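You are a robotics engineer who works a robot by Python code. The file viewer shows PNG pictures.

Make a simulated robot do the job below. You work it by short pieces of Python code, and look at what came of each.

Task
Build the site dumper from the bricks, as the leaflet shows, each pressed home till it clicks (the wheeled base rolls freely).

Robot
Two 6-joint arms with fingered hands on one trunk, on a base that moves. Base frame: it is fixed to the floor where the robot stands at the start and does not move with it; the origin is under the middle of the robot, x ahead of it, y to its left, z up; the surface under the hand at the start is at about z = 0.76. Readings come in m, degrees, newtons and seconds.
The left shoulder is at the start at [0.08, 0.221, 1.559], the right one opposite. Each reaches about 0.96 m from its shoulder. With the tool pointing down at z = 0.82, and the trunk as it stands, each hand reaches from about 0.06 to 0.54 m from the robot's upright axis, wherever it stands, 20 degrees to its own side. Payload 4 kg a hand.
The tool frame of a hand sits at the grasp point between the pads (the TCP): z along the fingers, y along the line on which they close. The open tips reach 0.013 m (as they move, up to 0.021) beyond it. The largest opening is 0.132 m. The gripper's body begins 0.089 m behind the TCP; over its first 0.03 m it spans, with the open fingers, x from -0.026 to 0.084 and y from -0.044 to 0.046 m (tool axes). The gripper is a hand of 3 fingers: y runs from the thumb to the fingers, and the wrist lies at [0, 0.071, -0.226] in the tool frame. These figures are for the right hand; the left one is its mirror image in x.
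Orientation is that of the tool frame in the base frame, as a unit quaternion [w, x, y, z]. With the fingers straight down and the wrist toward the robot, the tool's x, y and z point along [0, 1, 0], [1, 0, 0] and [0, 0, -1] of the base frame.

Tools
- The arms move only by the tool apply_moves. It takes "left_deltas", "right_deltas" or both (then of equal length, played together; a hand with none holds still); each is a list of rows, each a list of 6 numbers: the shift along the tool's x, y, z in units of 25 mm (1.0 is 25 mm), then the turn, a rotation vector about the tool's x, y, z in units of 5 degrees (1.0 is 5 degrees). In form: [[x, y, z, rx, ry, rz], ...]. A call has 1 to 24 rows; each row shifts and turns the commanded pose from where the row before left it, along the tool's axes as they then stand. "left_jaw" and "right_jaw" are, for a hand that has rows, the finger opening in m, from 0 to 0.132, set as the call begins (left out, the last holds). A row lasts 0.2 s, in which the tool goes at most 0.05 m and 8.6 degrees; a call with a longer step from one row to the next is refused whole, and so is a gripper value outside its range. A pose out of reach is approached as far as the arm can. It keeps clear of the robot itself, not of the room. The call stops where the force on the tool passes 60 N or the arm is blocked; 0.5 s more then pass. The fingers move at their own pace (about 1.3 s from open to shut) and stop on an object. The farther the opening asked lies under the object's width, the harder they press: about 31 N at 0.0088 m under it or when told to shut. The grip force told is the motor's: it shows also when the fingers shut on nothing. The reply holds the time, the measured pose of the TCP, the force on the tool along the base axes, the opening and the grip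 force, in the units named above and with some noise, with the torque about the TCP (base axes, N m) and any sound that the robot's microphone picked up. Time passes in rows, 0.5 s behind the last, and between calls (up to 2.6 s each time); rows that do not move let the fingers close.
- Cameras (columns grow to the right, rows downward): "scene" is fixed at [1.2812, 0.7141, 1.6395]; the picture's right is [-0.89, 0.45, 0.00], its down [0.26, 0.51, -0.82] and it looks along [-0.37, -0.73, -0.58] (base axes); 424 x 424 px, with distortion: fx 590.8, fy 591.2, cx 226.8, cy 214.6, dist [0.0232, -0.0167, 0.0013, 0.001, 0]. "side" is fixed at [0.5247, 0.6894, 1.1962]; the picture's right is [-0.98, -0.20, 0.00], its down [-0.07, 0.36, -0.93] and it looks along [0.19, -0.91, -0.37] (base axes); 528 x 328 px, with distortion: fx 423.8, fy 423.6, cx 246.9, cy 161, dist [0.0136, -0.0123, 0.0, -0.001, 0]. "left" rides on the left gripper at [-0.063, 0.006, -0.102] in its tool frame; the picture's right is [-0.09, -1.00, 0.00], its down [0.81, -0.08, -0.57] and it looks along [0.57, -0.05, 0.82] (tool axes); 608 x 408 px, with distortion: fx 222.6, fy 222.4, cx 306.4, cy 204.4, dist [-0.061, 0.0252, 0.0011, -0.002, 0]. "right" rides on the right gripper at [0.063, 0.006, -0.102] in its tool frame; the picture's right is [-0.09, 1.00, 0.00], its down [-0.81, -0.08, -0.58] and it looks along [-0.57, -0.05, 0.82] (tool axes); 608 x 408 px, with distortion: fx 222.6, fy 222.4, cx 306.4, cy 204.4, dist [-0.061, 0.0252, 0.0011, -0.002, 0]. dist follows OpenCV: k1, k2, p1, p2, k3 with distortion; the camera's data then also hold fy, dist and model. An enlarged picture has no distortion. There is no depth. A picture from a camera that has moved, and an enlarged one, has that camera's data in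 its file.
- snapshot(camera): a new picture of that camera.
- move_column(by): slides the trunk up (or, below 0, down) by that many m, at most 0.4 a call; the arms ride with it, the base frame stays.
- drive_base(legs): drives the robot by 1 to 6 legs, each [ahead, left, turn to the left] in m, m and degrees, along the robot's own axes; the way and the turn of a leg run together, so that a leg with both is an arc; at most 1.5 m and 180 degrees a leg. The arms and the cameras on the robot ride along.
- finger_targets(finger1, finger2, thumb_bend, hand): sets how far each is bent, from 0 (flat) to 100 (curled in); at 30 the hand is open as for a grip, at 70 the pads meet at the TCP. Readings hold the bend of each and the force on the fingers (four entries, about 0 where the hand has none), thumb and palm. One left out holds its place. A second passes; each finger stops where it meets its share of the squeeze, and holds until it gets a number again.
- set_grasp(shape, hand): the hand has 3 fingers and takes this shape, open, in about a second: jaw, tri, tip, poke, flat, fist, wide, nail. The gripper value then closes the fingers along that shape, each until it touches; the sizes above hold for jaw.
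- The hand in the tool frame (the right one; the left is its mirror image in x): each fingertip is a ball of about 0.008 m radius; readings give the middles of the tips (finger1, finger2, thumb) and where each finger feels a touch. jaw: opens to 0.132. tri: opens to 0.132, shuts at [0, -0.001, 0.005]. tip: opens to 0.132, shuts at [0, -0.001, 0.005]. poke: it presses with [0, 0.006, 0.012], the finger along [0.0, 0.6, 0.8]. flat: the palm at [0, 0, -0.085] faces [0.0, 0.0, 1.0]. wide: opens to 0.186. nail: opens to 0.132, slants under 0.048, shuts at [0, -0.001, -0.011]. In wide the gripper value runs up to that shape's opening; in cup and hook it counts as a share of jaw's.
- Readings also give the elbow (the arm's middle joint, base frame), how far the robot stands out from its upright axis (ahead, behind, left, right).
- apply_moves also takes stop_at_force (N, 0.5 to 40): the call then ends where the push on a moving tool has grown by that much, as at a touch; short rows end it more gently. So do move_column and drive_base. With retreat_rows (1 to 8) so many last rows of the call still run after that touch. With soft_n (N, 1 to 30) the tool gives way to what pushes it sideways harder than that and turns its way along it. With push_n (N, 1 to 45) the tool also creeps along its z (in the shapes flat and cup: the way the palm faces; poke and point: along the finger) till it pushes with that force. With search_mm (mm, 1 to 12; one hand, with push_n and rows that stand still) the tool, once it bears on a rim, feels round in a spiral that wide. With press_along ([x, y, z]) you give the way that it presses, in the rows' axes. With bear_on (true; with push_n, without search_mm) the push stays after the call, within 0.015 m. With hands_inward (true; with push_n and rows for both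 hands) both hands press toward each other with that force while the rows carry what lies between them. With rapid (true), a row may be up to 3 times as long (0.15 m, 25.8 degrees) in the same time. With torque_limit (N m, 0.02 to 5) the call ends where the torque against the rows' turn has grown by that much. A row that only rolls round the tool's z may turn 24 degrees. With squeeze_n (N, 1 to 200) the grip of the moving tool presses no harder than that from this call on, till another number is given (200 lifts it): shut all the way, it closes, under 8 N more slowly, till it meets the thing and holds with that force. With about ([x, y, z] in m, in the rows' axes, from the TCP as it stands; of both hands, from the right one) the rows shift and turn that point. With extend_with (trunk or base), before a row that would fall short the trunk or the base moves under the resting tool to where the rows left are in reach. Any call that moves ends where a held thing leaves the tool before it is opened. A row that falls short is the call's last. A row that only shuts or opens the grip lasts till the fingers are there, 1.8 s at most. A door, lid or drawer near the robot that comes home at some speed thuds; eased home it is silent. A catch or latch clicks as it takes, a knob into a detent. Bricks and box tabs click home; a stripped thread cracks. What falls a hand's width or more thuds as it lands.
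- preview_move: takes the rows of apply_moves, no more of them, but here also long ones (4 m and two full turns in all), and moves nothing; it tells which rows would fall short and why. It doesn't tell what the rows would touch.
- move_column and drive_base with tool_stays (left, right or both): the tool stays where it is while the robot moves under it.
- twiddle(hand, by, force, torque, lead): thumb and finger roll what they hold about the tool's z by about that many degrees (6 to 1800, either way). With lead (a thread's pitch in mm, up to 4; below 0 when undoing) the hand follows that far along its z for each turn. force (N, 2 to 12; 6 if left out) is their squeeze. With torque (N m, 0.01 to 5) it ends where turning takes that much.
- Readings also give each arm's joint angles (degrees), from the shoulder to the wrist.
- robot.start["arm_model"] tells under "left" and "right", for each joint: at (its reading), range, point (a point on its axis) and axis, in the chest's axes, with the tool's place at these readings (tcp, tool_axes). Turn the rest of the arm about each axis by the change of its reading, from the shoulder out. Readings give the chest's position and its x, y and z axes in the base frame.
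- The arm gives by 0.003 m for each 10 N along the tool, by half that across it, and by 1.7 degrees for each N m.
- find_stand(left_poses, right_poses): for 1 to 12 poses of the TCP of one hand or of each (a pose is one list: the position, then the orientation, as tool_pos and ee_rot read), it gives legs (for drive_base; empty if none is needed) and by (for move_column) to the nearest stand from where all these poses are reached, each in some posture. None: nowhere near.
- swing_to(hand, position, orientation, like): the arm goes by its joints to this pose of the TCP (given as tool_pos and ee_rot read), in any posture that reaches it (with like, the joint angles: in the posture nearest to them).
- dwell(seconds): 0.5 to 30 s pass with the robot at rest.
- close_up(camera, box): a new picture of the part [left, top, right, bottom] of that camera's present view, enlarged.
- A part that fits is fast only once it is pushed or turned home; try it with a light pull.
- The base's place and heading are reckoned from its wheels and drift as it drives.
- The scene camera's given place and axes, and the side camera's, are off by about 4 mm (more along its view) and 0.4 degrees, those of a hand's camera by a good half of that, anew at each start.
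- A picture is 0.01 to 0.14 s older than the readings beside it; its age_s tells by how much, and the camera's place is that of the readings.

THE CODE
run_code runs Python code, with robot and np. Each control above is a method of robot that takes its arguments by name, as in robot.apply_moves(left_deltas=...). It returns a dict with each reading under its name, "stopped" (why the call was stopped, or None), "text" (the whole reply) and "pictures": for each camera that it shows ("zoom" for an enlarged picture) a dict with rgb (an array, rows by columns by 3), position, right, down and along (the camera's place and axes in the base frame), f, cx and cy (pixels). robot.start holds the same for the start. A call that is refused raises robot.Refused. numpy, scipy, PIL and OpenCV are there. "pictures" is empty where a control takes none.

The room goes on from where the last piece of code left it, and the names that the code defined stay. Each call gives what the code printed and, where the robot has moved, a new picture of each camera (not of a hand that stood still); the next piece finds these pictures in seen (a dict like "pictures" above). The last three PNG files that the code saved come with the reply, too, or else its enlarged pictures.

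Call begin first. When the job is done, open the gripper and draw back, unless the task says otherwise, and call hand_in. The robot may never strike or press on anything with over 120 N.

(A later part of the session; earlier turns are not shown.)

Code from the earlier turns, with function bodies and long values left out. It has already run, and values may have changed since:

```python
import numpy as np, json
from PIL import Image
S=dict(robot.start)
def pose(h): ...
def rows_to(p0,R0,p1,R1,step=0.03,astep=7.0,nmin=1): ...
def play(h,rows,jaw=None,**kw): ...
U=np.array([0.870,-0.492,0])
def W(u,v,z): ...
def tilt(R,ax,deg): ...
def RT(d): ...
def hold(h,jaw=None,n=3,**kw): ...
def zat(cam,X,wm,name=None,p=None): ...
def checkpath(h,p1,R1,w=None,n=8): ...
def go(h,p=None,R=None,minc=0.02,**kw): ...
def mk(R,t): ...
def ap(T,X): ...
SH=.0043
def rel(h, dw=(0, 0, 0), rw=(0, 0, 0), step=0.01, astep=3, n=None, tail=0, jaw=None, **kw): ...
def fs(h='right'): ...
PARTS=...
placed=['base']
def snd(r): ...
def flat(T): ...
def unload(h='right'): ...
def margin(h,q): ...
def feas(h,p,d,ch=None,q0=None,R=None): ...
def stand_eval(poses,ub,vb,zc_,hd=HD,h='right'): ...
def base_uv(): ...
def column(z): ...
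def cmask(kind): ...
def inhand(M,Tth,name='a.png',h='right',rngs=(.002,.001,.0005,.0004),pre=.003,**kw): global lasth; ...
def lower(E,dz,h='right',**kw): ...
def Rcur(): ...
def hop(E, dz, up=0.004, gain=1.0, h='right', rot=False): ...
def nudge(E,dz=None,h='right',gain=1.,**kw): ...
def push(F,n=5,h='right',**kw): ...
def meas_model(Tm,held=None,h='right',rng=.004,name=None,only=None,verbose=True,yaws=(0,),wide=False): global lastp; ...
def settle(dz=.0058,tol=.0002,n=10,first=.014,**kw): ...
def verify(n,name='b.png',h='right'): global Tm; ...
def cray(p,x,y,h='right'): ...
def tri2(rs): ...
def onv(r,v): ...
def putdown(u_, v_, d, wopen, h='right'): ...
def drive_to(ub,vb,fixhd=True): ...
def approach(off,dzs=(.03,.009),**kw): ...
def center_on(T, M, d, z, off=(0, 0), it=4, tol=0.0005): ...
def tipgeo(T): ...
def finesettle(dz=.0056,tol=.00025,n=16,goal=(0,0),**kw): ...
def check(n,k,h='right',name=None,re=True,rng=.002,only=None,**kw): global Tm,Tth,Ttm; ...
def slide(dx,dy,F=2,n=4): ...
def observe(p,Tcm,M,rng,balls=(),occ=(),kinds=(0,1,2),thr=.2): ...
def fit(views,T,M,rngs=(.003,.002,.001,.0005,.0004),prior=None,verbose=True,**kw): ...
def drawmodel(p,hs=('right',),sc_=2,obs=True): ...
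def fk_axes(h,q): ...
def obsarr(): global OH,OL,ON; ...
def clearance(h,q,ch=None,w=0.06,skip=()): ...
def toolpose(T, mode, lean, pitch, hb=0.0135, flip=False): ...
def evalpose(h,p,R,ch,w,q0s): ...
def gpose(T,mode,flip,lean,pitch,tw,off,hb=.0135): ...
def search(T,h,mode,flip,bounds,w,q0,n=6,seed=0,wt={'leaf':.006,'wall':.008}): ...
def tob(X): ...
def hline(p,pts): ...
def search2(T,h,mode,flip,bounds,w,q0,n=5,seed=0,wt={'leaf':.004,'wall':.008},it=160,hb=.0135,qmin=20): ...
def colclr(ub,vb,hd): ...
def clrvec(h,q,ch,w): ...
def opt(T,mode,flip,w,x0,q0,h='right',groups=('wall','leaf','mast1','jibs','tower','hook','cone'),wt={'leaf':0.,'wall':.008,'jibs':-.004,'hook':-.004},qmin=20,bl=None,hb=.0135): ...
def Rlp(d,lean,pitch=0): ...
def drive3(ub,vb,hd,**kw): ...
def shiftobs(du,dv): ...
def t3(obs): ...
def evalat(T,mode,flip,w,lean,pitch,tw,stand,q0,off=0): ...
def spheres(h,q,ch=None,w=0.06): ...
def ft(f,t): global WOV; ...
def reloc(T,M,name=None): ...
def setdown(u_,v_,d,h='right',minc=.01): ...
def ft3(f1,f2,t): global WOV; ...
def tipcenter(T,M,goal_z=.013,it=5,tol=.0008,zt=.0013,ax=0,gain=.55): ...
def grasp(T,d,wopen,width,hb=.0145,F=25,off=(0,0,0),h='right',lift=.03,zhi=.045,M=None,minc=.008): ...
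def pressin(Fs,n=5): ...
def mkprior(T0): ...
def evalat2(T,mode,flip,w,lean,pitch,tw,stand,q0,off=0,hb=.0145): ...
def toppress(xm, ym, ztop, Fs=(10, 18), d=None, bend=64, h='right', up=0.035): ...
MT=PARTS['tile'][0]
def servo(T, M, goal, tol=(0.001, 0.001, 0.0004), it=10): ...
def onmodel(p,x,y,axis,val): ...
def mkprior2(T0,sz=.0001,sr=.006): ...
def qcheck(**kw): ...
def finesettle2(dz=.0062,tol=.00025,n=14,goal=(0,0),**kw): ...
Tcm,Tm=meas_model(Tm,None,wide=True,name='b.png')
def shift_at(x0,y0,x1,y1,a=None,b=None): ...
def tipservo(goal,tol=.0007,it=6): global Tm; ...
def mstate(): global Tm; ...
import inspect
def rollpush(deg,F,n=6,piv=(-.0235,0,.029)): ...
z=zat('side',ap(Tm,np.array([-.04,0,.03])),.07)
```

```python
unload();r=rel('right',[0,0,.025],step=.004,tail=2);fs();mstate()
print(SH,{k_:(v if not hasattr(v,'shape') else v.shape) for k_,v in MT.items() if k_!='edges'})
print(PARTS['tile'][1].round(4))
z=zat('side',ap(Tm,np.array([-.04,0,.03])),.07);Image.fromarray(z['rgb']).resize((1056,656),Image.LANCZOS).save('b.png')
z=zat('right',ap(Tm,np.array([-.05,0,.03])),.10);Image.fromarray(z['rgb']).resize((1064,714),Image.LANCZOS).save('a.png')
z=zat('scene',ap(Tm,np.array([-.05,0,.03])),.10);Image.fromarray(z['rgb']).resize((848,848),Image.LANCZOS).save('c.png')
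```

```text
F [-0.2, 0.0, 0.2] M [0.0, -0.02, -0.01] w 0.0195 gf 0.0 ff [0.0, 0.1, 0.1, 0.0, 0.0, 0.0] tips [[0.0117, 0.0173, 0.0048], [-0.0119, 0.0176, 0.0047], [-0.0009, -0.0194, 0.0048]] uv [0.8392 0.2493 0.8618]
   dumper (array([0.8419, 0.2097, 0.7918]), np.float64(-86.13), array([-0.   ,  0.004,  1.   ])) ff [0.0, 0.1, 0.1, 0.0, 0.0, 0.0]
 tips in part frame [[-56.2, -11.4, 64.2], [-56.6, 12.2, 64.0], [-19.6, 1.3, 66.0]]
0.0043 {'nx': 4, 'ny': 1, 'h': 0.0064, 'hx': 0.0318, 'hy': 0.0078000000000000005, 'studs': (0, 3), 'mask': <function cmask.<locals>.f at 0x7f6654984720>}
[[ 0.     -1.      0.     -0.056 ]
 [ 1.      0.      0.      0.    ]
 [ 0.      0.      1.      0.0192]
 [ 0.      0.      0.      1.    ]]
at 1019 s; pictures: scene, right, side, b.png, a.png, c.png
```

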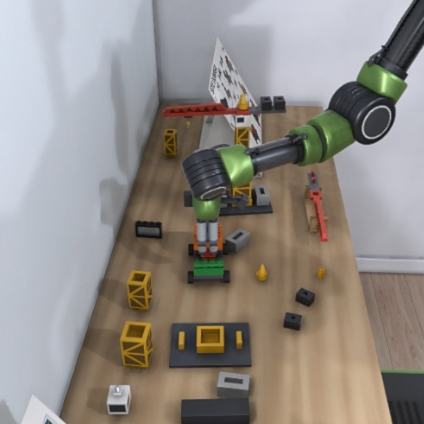

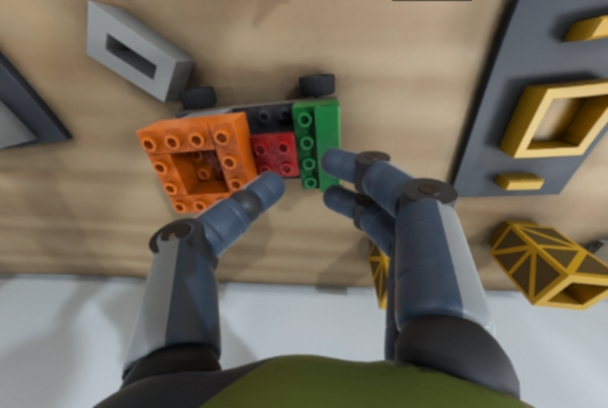

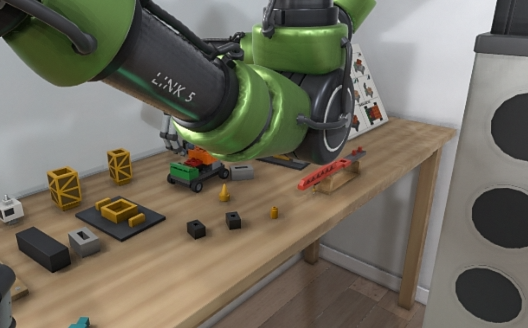

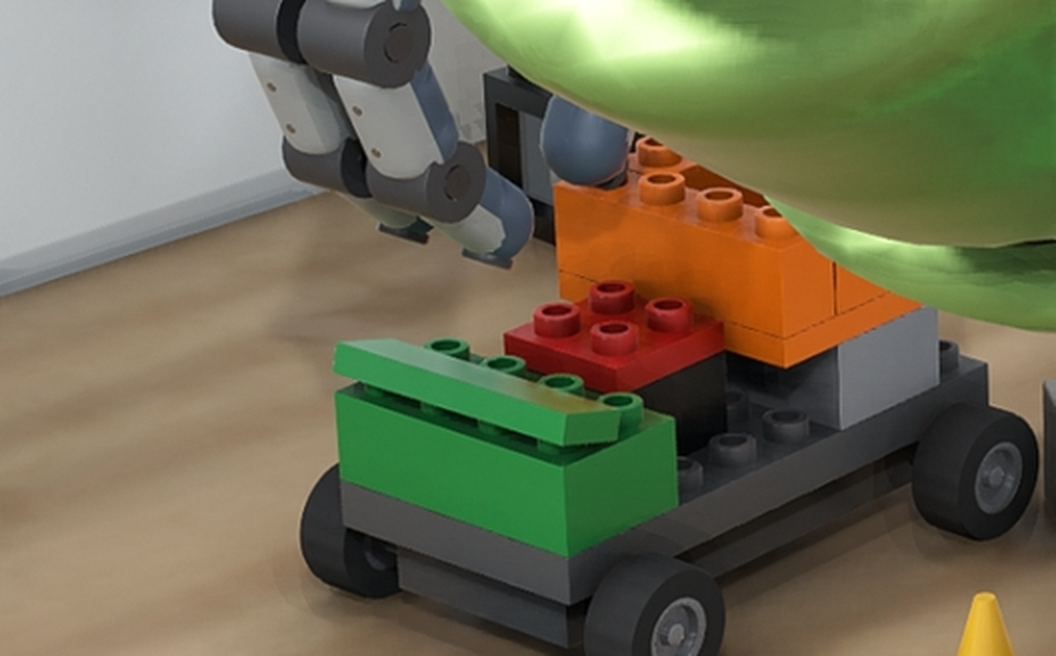

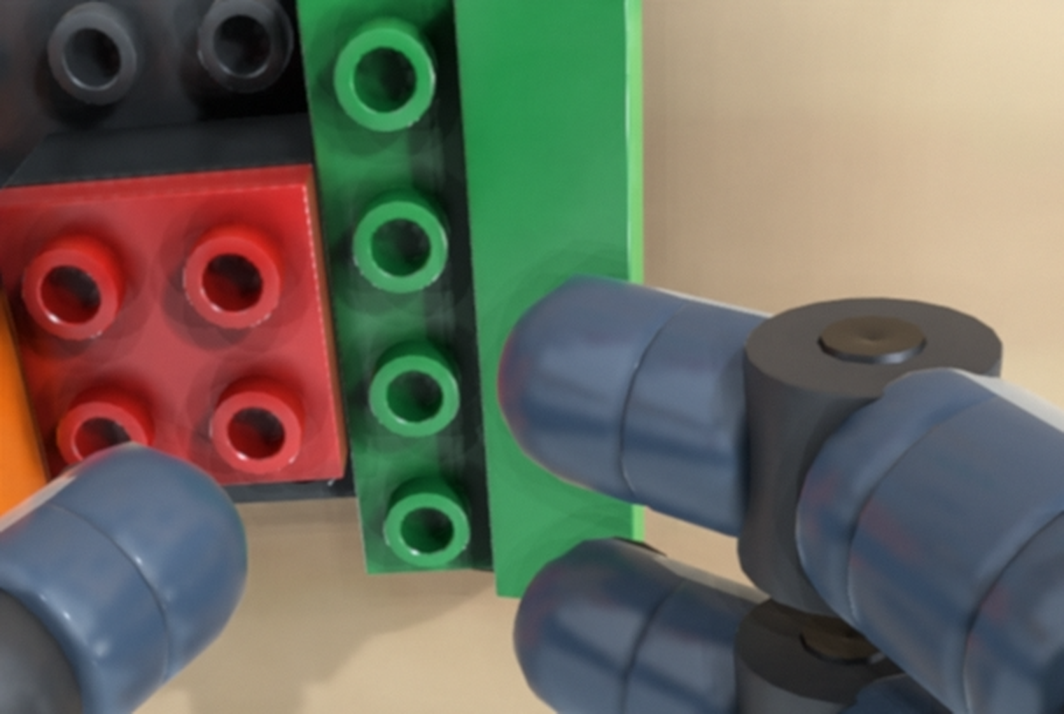

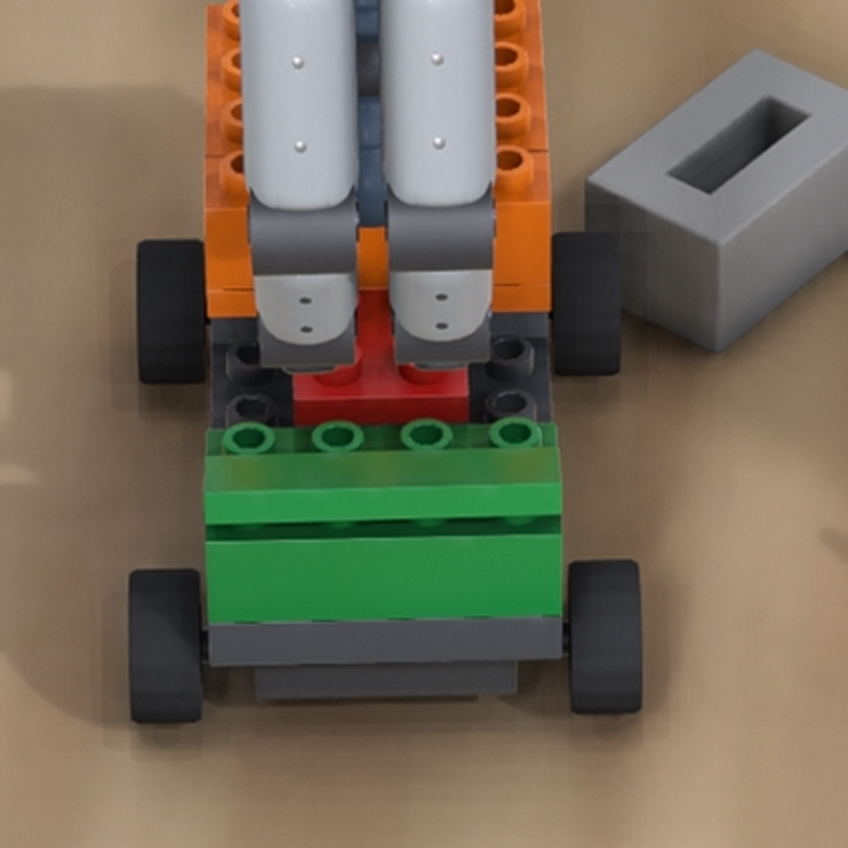

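```python
Ttm=tipservo((-.060,0,.046),tol=.0008)
Ttm=tipservo((-.060,0,.041),tol=.0006)
push(5);fs();mstate()
r=push(12);fs();mstate()
if not snd(r):
    r=push(18);fs();mstate()
z=zat('side',ap(Tm,np.array([-.04,0,.03])),.07);Image.fromarray(z['rgb']).resize((1056,656),Image.LANCZOS).save('b.png')
```

```text
fingers at [-56.4   0.3  64.1]
 fingers at [-60.1   0.9  46.8]
 fingers at [-60.    0.9  46.8]
 fingers at [-61.   -0.2  46. ]
 fingers at [-59.7  -0.3  45.3]
 tips in part frame [[-59.6, -12.0, 45.4], [-59.9, 11.6, 45.2], [-22.9, 0.7, 47.1]]
 fingers at [-59.7  -0.2  45.2]
 fingers at [-59.7  -0.1  41.1]
 tips in part frame [[-59.5, -11.8, 41.2], [-59.8, 11.8, 41.0], [-22.9, 0.8, 43.0]]
push 5 z 0.8348 F [-0.1, 0.1, 4.4] w 0.0204 []
  F [-0.1, 0.1, 4.4] M [0.06, -0.02, 0.02] w 0.0204 gf 0.0 ff [2.4, 2.3, 0.0, 0.0, 0.0, 0.0] tips [[0.0117, 0.0173, 0.0048], [-0.0119, 0.0176, 0.0047], [0.0004, -0.0196, 0.0038]] uv [0.8391 0.2529 0.8348]
   dumper (array([0.8417, 0.2102, 0.7913]), np.float64(-86.07), array([-0.003,  0.004,  1.   ])) ff [2.4, 2.3, 0.0, 0.0, 0.0, 0.0]
 tips in part frame [[-59.7, -11.8, 38.1], [-60.0, 11.8, 37.9], [-22.9, -0.5, 40.9]]
push 12 z 0.8351 F [-2.1, 1.8, 9.7] w 0.0224 []
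  F [-2.1, 1.8, 9.7] M [-0.03, 0.05, -0.01] w 0.0224 gf 0.0 ff [3.3, 2.0, 0.0, 0.0, 5.1, 0.0] tips [[0.0114, 0.0193, 0.0051], [-0.0122, 0.0198, 0.0051], [0.0004, -0.0196, 0.0038]] uv [0.839  0.2524 0.8351]
   dumper (array([0.8412, 0.2112, 0.7924]), np.float64(-86.16), array([-0.003,  0.005,  1.   ])) ff [3.3, 2.0, 0.0, 0.0, 5.1, 0.0]
 tips in part frame [[-61.4, -11.3, 36.8], [-61.9, 12.3, 36.5], [-22.7, -0.3, 40.1]]
push 18 z 0.8348 F [-2.8, 1.6, 18.3] w 0.0211 []
  F [-2.8, 1.6, 18.3] M [-0.15, 0.13, -0.03] w 0.0211 gf 0.0 ff [5.8, 0.0, 0.0, 0.0, 12.5, 0.0] tips [[0.0118, 0.0187, 0.0062], [-0.0126, 0.0193, 0.0057], [-0.0001, -0.0195, 0.0039]] uv [0.8391 0.253  0.8348]
   dumper (array([0.8417, 0.2124, 0.7923]), np.float64(-86.11), array([-0.   ,  0.003,  1.   ])) ff [5.8, 0.0, 0.0, 0.0, 12.5, 0.0]
 tips in part frame [[-61.0, -11.7, 35.3], [-61.6, 12.7, 35.6], [-23.0, 0.2, 39.8]]
at 1028 s; pictures: scene, right, side, b.png
```

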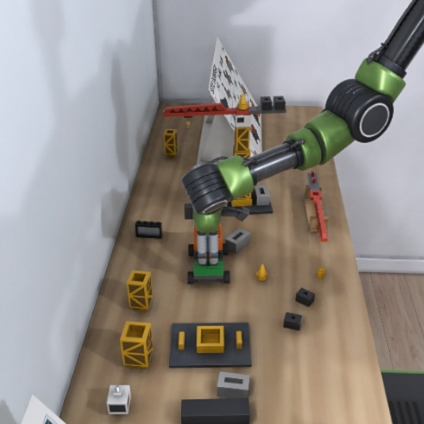

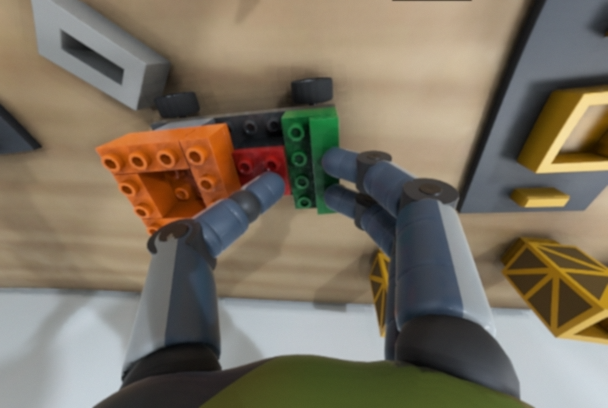

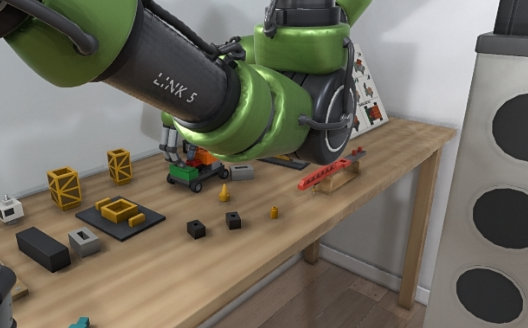

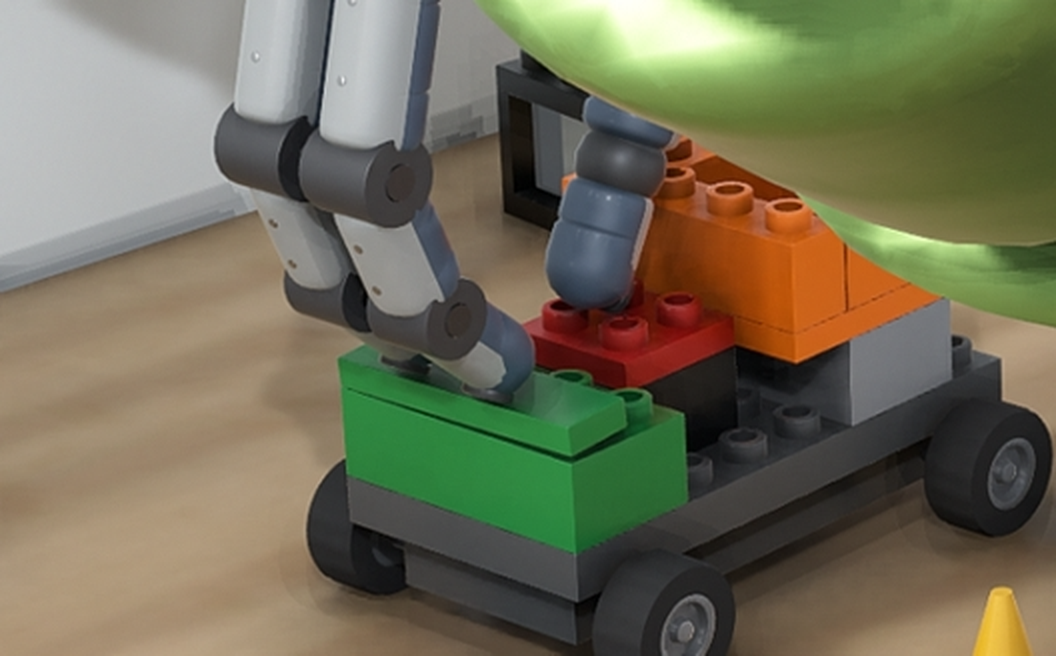

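```python
unload();r=rel('right',[0,0,.006],step=.002,tail=1)
hold('right',.016,4)
p,R=pose('right');go('right',p+[0,0,.002],tilt(R,U,-3.0),minc=.01,step=.003,astep=1.5)
Ttm=tipservo((-.056,0,.040),tol=.0005)
push(4);fs();mstate()
z=zat('side',ap(Tm,np.array([-.04,0,.03])),.07);Image.fromarray(z['rgb']).resize((1056,656),Image.LANCZOS).save('b.png')
```

```text
right t 1035.3 p [ 0.8566 -0.1923  0.8419] z [-0.053 -0.088 -0.995] yaw_y 64.24 F [0.0, 0.4, 0.1] w 0.0152 gf 0.0 stop None
 fingers at [-58.6   0.1  44.1]
 fingers at [-55.7  -0.2  39.1]
 tips in part frame [[-56.1, -12.5, 39.5], [-55.4, 12.8, 38.7], [-23.7, 0.0, 42.7]]
push 4 z 0.8344 F [-1.6, 0.1, 4.2] w 0.0162 []
  F [-1.6, 0.1, 4.2] M [0.01, 0.1, 0.04] w 0.0162 gf 0.1 ff [2.1, 0.7, 0.1, 0.0, 1.4, 0.0] tips [[0.0123, 0.0159, 0.0048], [-0.013, 0.0153, 0.0053], [-0.0003, -0.0166, 0.0047]] uv [0.8385 0.2502 0.8344]
   dumper (array([0.8416, 0.2104, 0.7922]), np.float64(-86.12), array([-0.002,  0.004,  1.   ])) ff [2.1, 0.7, 0.1, 0.0, 1.4, 0.0]
 tips in part frame [[-55.9, -12.6, 36.2], [-55.2, 12.7, 35.4], [-23.5, -0.0, 39.4]]
at 1038 s; pictures: scene, right, side, b.png
```

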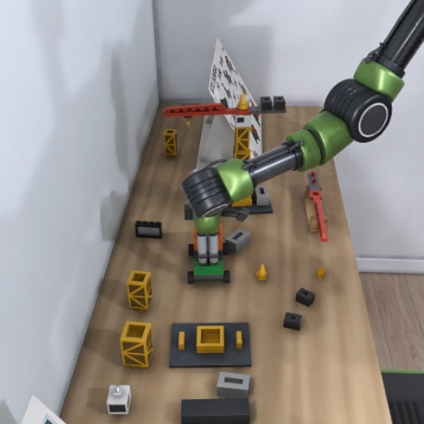

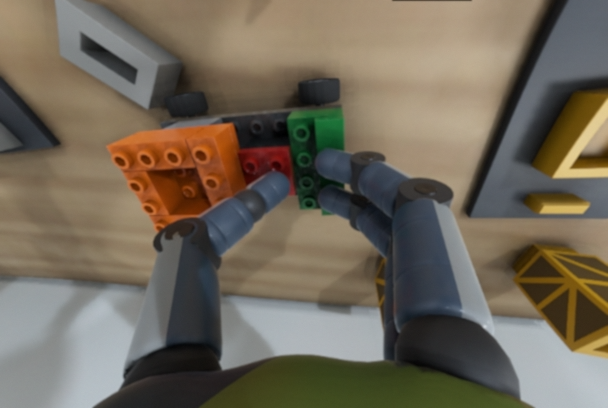

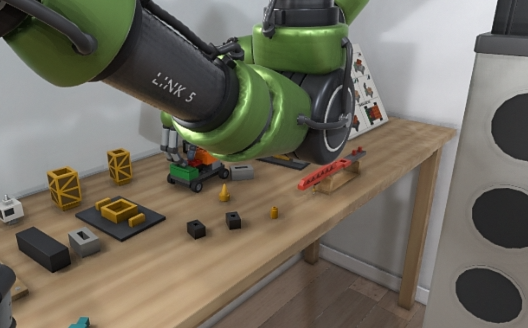

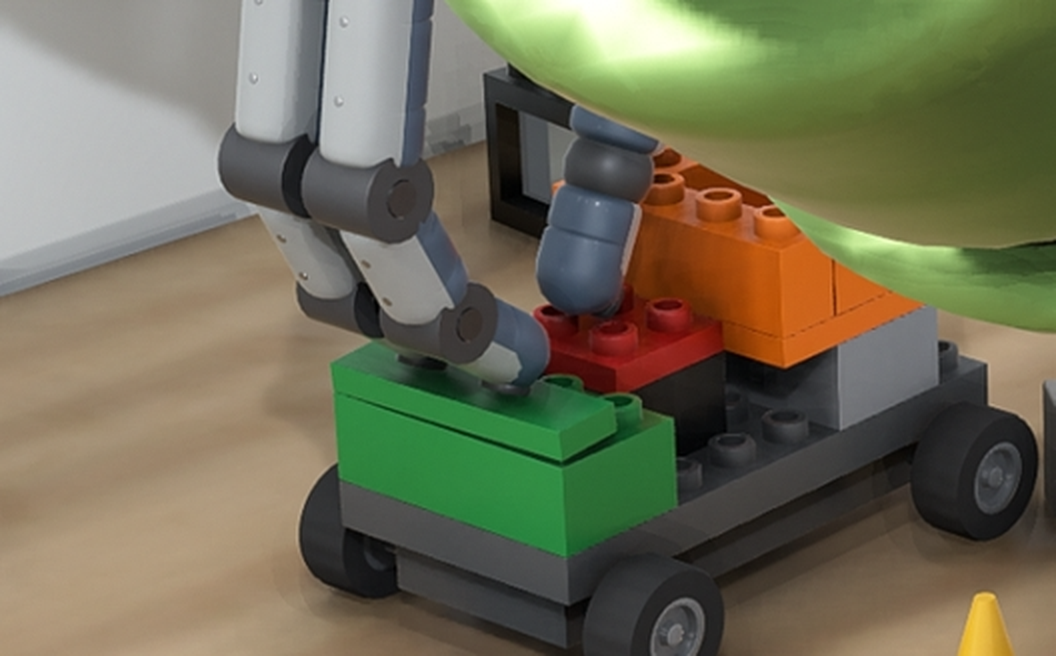

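```python
def clicked(r): return any('click' in str(x) for x in snd(r))
ok=False
for F in (12,20):
    r=push(F);fs();mstate()
    if clicked(r): ok=True;break
if not ok:
    r=rollpush(1.2,24);mstate();ok=clicked(r)
print('CLICK',ok)
z=zat('side',ap(Tm,np.array([-.04,0,.03])),.07);Image.fromarray(z['rgb']).resize((1056,656),Image.LANCZOS).save('b.png')
```

```text
push 12 z 0.8347 F [-3.5, 1.5, 12.6] w 0.0142 []
  F [-3.5, 1.5, 12.6] M [-0.02, 0.09, -0.04] w 0.0142 gf 0.0 ff [3.6, 1.6, 0.1, 0.0, 7.3, 0.0] tips [[0.0122, 0.0163, 0.0053], [-0.012, 0.0163, 0.0063], [-0.0003, -0.0166, 0.0047]] uv [0.8383 0.2514 0.8347]
   dumper (array([0.8419, 0.211 , 0.7917]), np.float64(-86.06), array([-0.002,  0.006,  1.   ])) ff [3.6, 1.6, 0.1, 0.0, 7.3, 0.0]
 tips in part frame [[-56.2, -12.2, 35.7], [-56.1, 12.0, 34.4], [-23.5, 0.2, 39.5]]
push 20 z 0.8338 F [-2.4, 0.6, 21.1] w 0.0172 []
  F [-2.4, 0.6, 21.1] M [-0.15, 0.05, -0.01] w 0.0172 gf 0.0 ff [4.4, 1.5, 0.0, 0.0, 14.4, 0.1] tips [[0.0122, 0.0163, 0.0053], [-0.0112, 0.0161, 0.0048], [0.0006, -0.0154, 0.0047]] uv [0.84   0.2524 0.8338]
   dumper (array([0.8405, 0.2125, 0.7919]), np.float64(-86.17), array([-0.003,  0.004,  1.   ])) ff [4.4, 1.5, 0.0, 0.0, 14.4, 0.1]
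 tips in part frame [[-55.6, -11.6, 34.7], [-55.4, 11.8, 35.0], [-24.1, -0.1, 38.6]]
roll 1.2 F [-2.9, 2.3, 24.7] ff [5.9, 3.7, 0.0, 0.0, 14.6, 0.0] w 0.0143 [] None
   dumper (array([0.8421, 0.21  , 0.7902]), np.float64(-86.33), array([-0.002,  0.004,  1.   ])) ff [5.9, 3.7, 0.0, 0.0, 14.6, 0.0]
 tips in part frame [[-55.2, -12.0, 35.0], [-55.5, 12.1, 34.9], [-23.8, 0.2, 40.4]]
CLICK False
at 1042 s; pictures: scene, side, b.png
```

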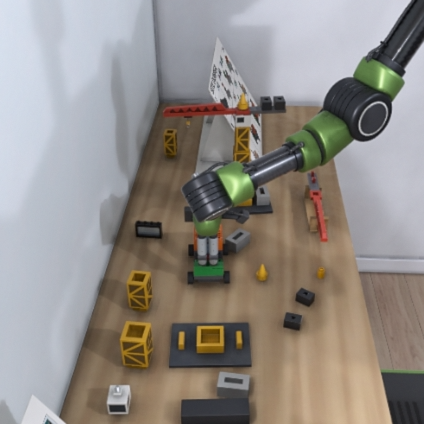

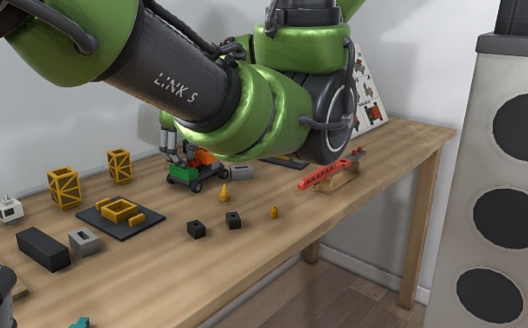

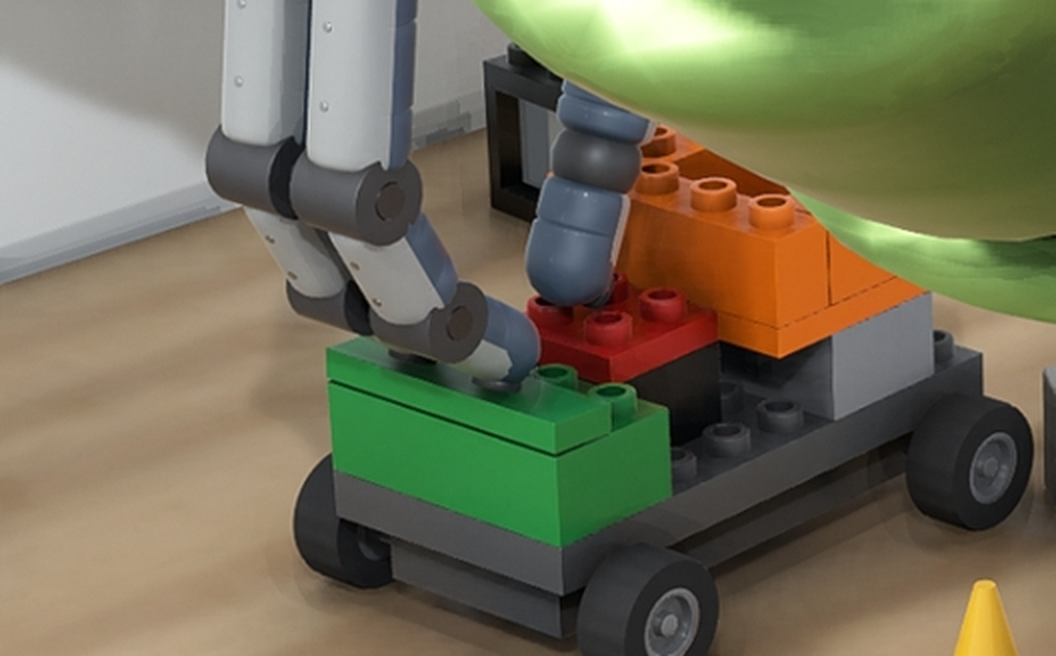

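```python
for i in range(3):
    r=rollpush(1.0,26);mstate();ok=clicked(r)
    if ok or S['right_finger forces'][4]<6: break
print('CLICK',ok)
z=zat('side',ap(Tm,np.array([-.04,0,.03])),.07);Image.fromarray(z['rgb']).resize((1056,656),Image.LANCZOS).save('b.png')
```

```text
roll 1.0 F [-3.6, 1.4, 25.0] ff [6.0, 8.9, 0.0, 0.0, 10.2, 0.0] w 0.0162 ['heard: click'] None
   dumper (array([0.8428, 0.2104, 0.7912]), np.float64(-86.21), array([-0.003,  0.005,  1.   ])) ff [6.0, 8.9, 0.0, 0.0, 10.2, 0.0]
 tips in part frame [[-56.2, -11.9, 34.3], [-56.5, 12.2, 34.2], [-24.9, 1.1, 40.4]]
CLICK True
at 1044 s; pictures: scene, side, b.png
```

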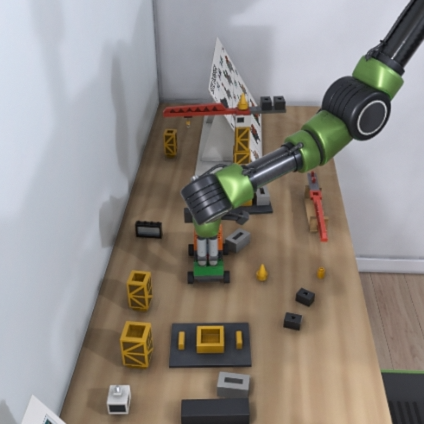

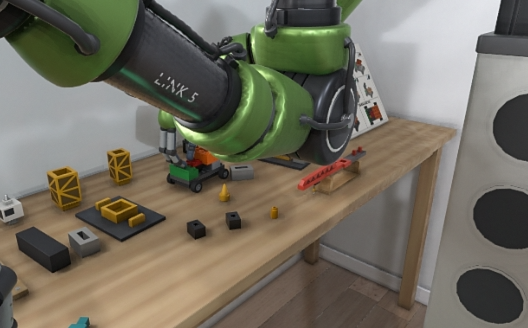

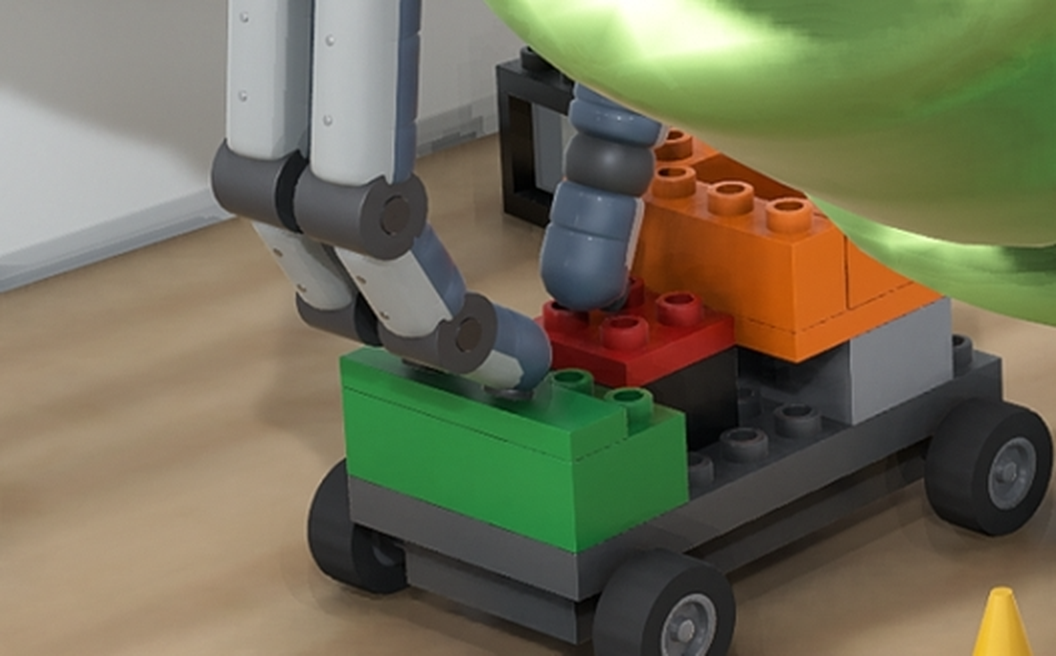

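```python
placed.append('tile')
r=push(30);fs()
r=push(7,n=6);fs()
p,R=pose('right');dv=-flat(Tm)[:3,0]*.04
print(checkpath('right',p+dv,R,w=.016))
rows=rows_to(p,R,p+dv,R,.004)+[[0]*6]*2
r=play('right',rows,push_n=6,press_along=[float(x) for x in R.T@np.array([0,0,-1.])]);fs();print(snd(r))
Tm=mk(Tm[:3,:3],Tm[:3,3]+dv)
unload();r=rel('right',[0,0,.012],step=.003,tail=1);r=rel('right',[0,0,.04],step=.008,tail=2)
Tcm,Tm=meas_model(Tm,None,'right',wide=True,name='a.png')
z=zat('side',ap(Tm,np.array([-.02,0,.03])),.14);Image.fromarray(z['rgb']).resize((1056,656),Image.LANCZOS).save('b.png')
z=zat('scene',ap(Tm,np.array([-.02,0,.03])),.14);Image.fromarray(z['rgb']).resize((848,848),Image.LANCZOS).save('c.png')
```

```text
push 30 z 0.8351 F [-4.6, 2.6, 30.6] w 0.0159 []
  F [-4.6, 2.6, 30.6] M [0.07, 0.02, -0.03] w 0.0159 gf 0.1 ff [13.7, 7.9, 0.1, 0.0, 8.9, 0.1] tips [[0.0119, 0.0162, 0.0044], [-0.0117, 0.0148, 0.0049], [-0.0004, -0.0177, 0.004]] uv [0.8394 0.2548 0.8351]
push 7 z 0.8338 F [1.2, 0.1, 4.5] w 0.0156 []
  F [1.2, 0.1, 4.5] M [0.05, -0.05, -0.02] w 0.0156 gf 0.0 ff [1.6, 2.6, 0.0, 0.0, 0.1, 0.0] tips [[0.0119, 0.0169, 0.0049], [-0.0122, 0.0158, 0.0045], [-0.0004, -0.0177, 0.004]] uv [0.84   0.2516 0.8338]
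((0.086, 'cw1', 'tip'), 1.8485147289039775e-10, array([ -34.1923,   35.6059,    0.    ,   39.018 ,  -40.6803, -101.1477,  -58.4073]))
  F [-0.9, 0.8, 6.5] M [0.11, -0.02, -0.03] w 0.0167 gf 0.0 ff [4.4, 2.5, 0.1, 0.0, 0.0, 0.1] tips [[0.0118, 0.0155, 0.0045], [-0.0122, 0.0158, 0.0045], [-0.0005, -0.0179, 0.0037]] uv [0.8369 0.2919 0.8348]
[]
 wide search: shift mm [ 2.5 -0.5  0. ] yaw 0 score 3.82 vs 1.72
 model: studs 17 / 19 err 0.18 0.81 [0.8393 0.2483 0.7921] -86.23 [-0.003  0.002  1.   ]
at 1057 s; pictures: scene, right, side, a.png, b.png, c.png
```

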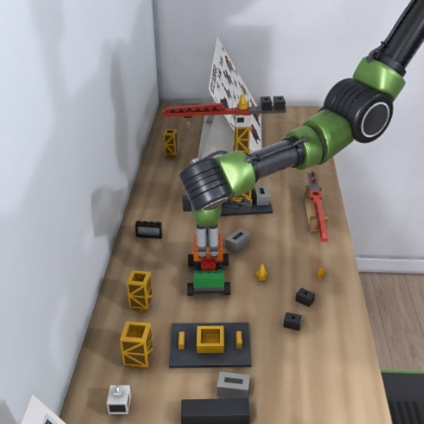

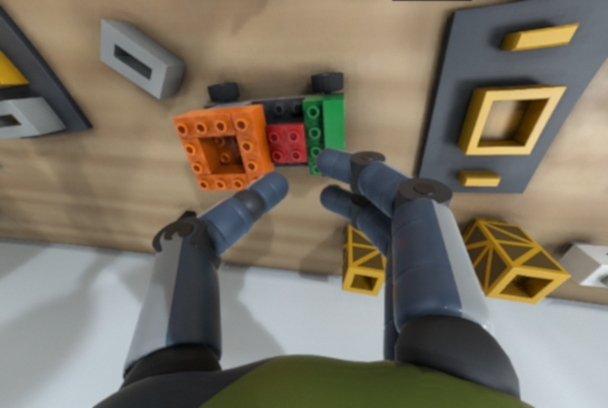

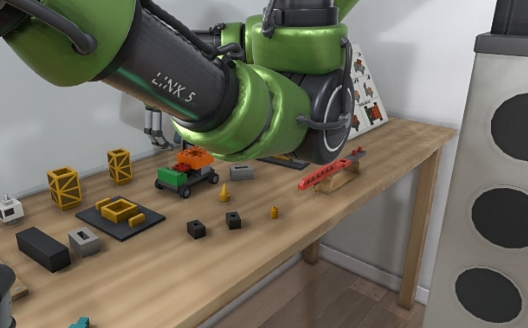

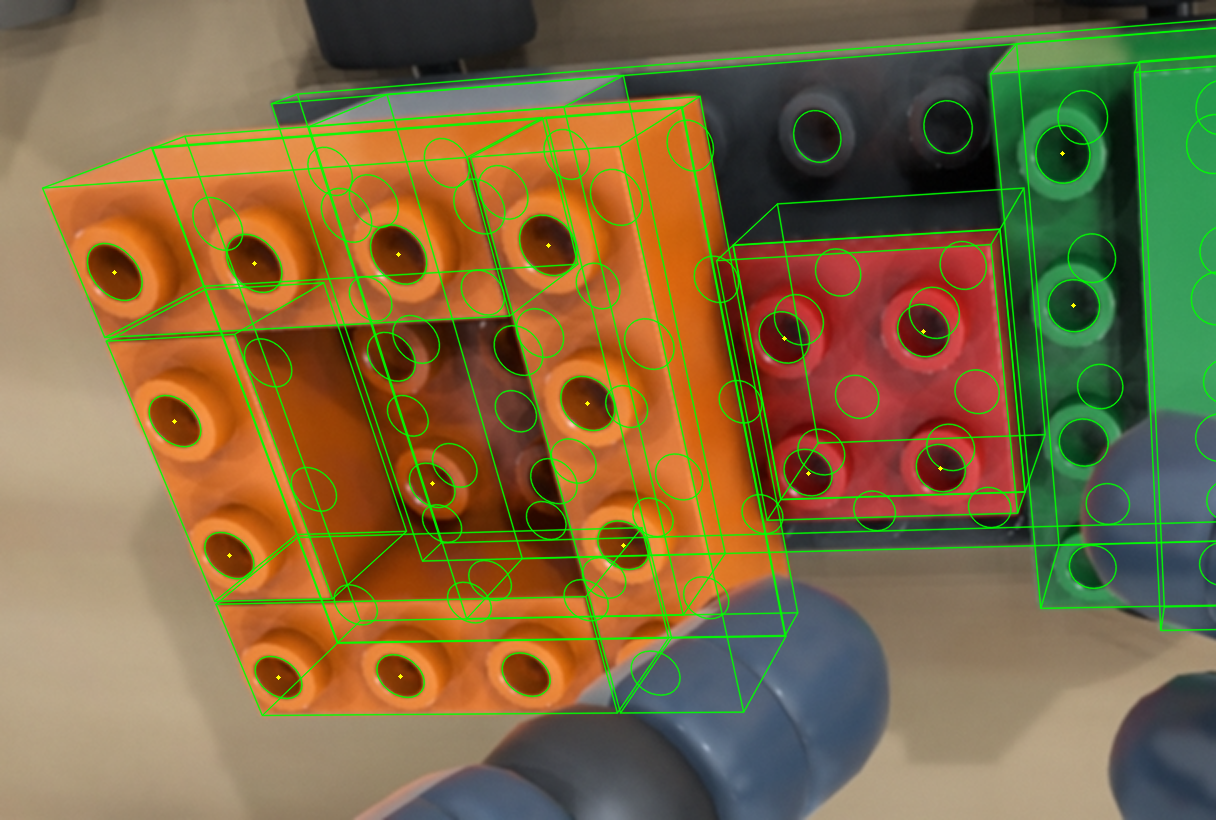

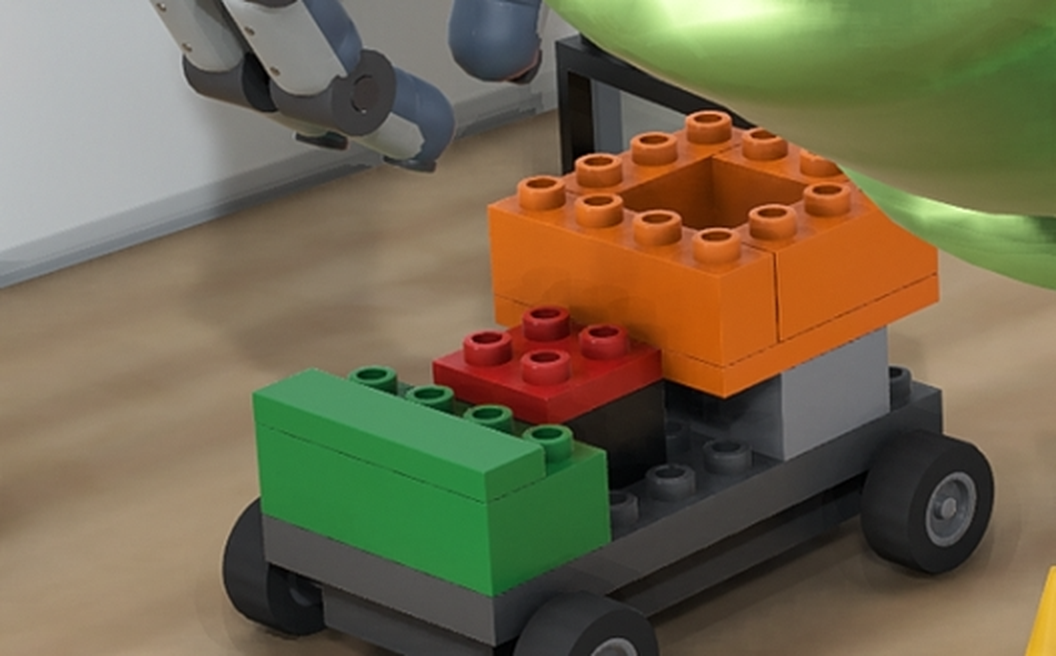

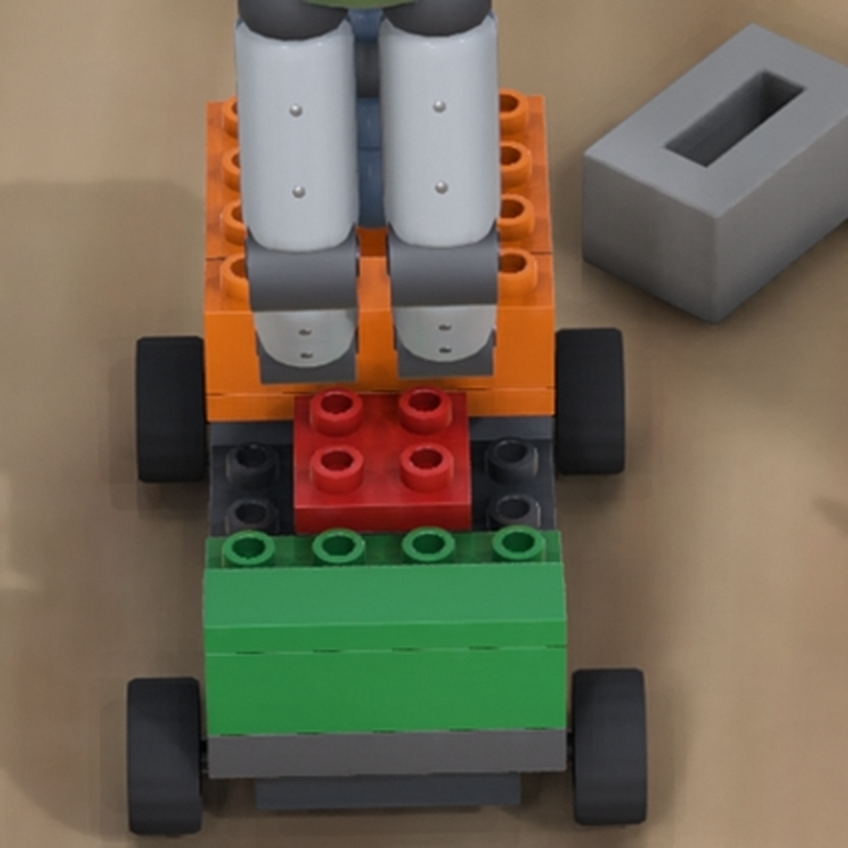

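```python
import os,glob
print(sorted(glob.glob('*.png')))
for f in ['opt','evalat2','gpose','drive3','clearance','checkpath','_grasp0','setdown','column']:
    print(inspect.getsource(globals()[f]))
print({k_:(v if not hasattr(v,'shape') else v.round(4).tolist()) for k_,v in PARTS['window'][0].items() if k_ not in('edges',)})
print({k_:(v if not hasattr(v,'shape') else v.round(4).tolist()) for k_,v in PARTS['yellow'][0].items() if k_ not in('edges',)})
```

```text
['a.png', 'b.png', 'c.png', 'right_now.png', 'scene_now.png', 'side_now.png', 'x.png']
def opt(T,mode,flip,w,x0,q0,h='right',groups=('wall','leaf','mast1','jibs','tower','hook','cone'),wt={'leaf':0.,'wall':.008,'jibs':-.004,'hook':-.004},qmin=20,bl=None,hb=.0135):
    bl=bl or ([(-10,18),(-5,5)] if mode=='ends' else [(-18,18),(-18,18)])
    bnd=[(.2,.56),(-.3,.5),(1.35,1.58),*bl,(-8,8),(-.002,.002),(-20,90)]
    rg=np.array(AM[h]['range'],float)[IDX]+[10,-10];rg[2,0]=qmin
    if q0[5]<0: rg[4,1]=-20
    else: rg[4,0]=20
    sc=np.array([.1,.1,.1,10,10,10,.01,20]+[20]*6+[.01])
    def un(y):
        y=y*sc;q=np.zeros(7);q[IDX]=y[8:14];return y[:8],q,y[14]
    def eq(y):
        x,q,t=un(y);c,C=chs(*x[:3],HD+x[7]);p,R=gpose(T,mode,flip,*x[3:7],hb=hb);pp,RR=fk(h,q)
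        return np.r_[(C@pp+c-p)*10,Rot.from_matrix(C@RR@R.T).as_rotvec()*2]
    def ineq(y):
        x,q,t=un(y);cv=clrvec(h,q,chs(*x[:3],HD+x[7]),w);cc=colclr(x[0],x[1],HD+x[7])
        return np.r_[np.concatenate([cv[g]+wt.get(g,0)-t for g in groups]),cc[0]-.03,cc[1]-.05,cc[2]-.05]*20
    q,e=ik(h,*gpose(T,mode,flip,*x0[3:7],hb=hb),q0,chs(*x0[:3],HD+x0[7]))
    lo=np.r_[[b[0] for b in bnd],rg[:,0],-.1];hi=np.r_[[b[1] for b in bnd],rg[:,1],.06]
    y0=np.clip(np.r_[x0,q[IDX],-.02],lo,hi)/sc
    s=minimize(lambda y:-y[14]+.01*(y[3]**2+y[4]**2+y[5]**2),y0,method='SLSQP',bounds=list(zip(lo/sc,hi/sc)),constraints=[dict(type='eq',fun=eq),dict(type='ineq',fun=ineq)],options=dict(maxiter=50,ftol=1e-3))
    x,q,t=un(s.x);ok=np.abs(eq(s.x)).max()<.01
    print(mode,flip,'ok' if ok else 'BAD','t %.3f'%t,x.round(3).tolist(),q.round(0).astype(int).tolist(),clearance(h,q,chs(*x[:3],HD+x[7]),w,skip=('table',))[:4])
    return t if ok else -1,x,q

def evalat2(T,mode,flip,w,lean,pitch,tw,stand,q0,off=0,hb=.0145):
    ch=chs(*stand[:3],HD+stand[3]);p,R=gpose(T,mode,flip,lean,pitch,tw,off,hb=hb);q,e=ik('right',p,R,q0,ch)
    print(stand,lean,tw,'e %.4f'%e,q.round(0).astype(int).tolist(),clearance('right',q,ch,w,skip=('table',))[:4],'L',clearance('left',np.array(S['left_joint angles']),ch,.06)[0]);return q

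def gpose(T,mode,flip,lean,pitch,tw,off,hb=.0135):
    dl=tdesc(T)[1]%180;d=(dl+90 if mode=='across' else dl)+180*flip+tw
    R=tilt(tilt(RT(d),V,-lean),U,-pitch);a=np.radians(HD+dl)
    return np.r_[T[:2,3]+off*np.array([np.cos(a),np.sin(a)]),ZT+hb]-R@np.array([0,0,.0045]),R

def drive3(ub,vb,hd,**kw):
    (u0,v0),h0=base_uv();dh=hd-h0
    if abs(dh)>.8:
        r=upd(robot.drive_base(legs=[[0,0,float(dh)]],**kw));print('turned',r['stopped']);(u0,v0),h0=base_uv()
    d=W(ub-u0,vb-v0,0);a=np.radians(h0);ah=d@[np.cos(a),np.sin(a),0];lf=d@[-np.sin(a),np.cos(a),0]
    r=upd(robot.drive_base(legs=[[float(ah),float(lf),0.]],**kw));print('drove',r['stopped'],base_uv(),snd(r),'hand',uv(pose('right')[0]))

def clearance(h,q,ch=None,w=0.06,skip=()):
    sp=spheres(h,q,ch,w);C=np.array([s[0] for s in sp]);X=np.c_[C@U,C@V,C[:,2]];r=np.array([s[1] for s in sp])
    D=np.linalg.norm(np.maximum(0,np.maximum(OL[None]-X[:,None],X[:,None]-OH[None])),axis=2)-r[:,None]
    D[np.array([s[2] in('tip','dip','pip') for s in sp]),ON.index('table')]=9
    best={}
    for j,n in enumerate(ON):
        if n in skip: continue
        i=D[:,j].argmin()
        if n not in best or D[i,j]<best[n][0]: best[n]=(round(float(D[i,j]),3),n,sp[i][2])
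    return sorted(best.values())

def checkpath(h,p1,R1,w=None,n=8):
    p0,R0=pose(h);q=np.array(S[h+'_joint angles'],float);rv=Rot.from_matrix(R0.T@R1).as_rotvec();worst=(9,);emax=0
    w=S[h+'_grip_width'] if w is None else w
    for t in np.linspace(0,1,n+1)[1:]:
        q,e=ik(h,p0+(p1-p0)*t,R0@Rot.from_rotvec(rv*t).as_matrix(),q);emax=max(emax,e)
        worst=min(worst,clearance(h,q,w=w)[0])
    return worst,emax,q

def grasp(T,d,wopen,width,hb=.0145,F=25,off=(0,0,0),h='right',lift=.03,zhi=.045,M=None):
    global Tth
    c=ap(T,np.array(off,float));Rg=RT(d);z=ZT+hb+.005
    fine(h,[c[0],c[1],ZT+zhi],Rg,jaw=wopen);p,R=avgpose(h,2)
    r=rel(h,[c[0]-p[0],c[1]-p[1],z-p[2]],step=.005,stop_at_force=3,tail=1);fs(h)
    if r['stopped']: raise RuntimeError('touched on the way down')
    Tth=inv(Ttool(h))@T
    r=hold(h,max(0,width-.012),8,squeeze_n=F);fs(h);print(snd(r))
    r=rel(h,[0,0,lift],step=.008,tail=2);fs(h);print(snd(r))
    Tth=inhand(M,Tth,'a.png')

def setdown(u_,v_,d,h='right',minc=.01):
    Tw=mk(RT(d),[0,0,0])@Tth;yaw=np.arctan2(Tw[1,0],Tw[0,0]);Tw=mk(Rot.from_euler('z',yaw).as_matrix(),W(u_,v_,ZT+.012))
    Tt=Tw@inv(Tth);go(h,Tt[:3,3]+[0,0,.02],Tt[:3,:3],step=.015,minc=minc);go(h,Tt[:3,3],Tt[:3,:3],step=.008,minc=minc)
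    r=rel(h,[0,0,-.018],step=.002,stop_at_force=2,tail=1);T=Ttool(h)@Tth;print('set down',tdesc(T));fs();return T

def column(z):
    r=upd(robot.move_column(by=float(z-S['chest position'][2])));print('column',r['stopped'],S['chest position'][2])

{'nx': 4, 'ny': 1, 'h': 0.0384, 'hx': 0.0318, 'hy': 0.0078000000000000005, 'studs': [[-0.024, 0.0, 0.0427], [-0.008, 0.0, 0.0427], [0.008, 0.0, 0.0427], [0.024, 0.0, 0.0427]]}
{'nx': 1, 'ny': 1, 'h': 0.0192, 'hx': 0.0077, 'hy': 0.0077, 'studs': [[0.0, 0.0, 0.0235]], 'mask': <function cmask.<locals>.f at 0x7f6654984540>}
at 1057 s; pictures: none, as the robot has not moved
```

```python
p,R=pose('right');go('right',W(.85,.25,.95),RT(90),minc=.02)
z=zat('scene',W(.995,.10,.78),.12);Image.fromarray(z['rgb']).resize((848,848),Image.LANCZOS).save('a.png')
z=zat('side',W(.995,.10,.78),.14);Image.fromarray(z['rgb']).resize((1056,656),Image.LANCZOS).save('b.png')
z=zat('right',W(.995,.10,.78),.14);Image.fromarray(z['rgb']).resize((1064,714),Image.LANCZOS).save('c.png')
```

```text
Traceback (most recent call last):
  File "code183", line 2, in <module>
    p,R=pose('right');go('right',W(.85,.25,.95),RT(90),minc=.02)
                      ~~^^^^^^^^^^^^^^^^^^^^^^^^^^^^^^^^^^^^^^^^
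  File "code16", line 38, in go
    if worst[0]<minc or e>2e-3: raise RuntimeError(f'path refused by my check {worst} {e:.4f} {q.round(0)}')
                                ^^^^^^^^^^^^^^^^^^^^^^^^^^^^^^^^^^^^^^^^^^^^^^^^^^^^^^^^^^^^^^^^^^^^^^^^^^^^
RuntimeError: path refused by my check (0.111, 'mast2', 'dip') 0.0061 [ -27.   26.    0.   76.  -40. -115.  -78.]
at 1057 s; pictures: none, as the robot has not moved
```

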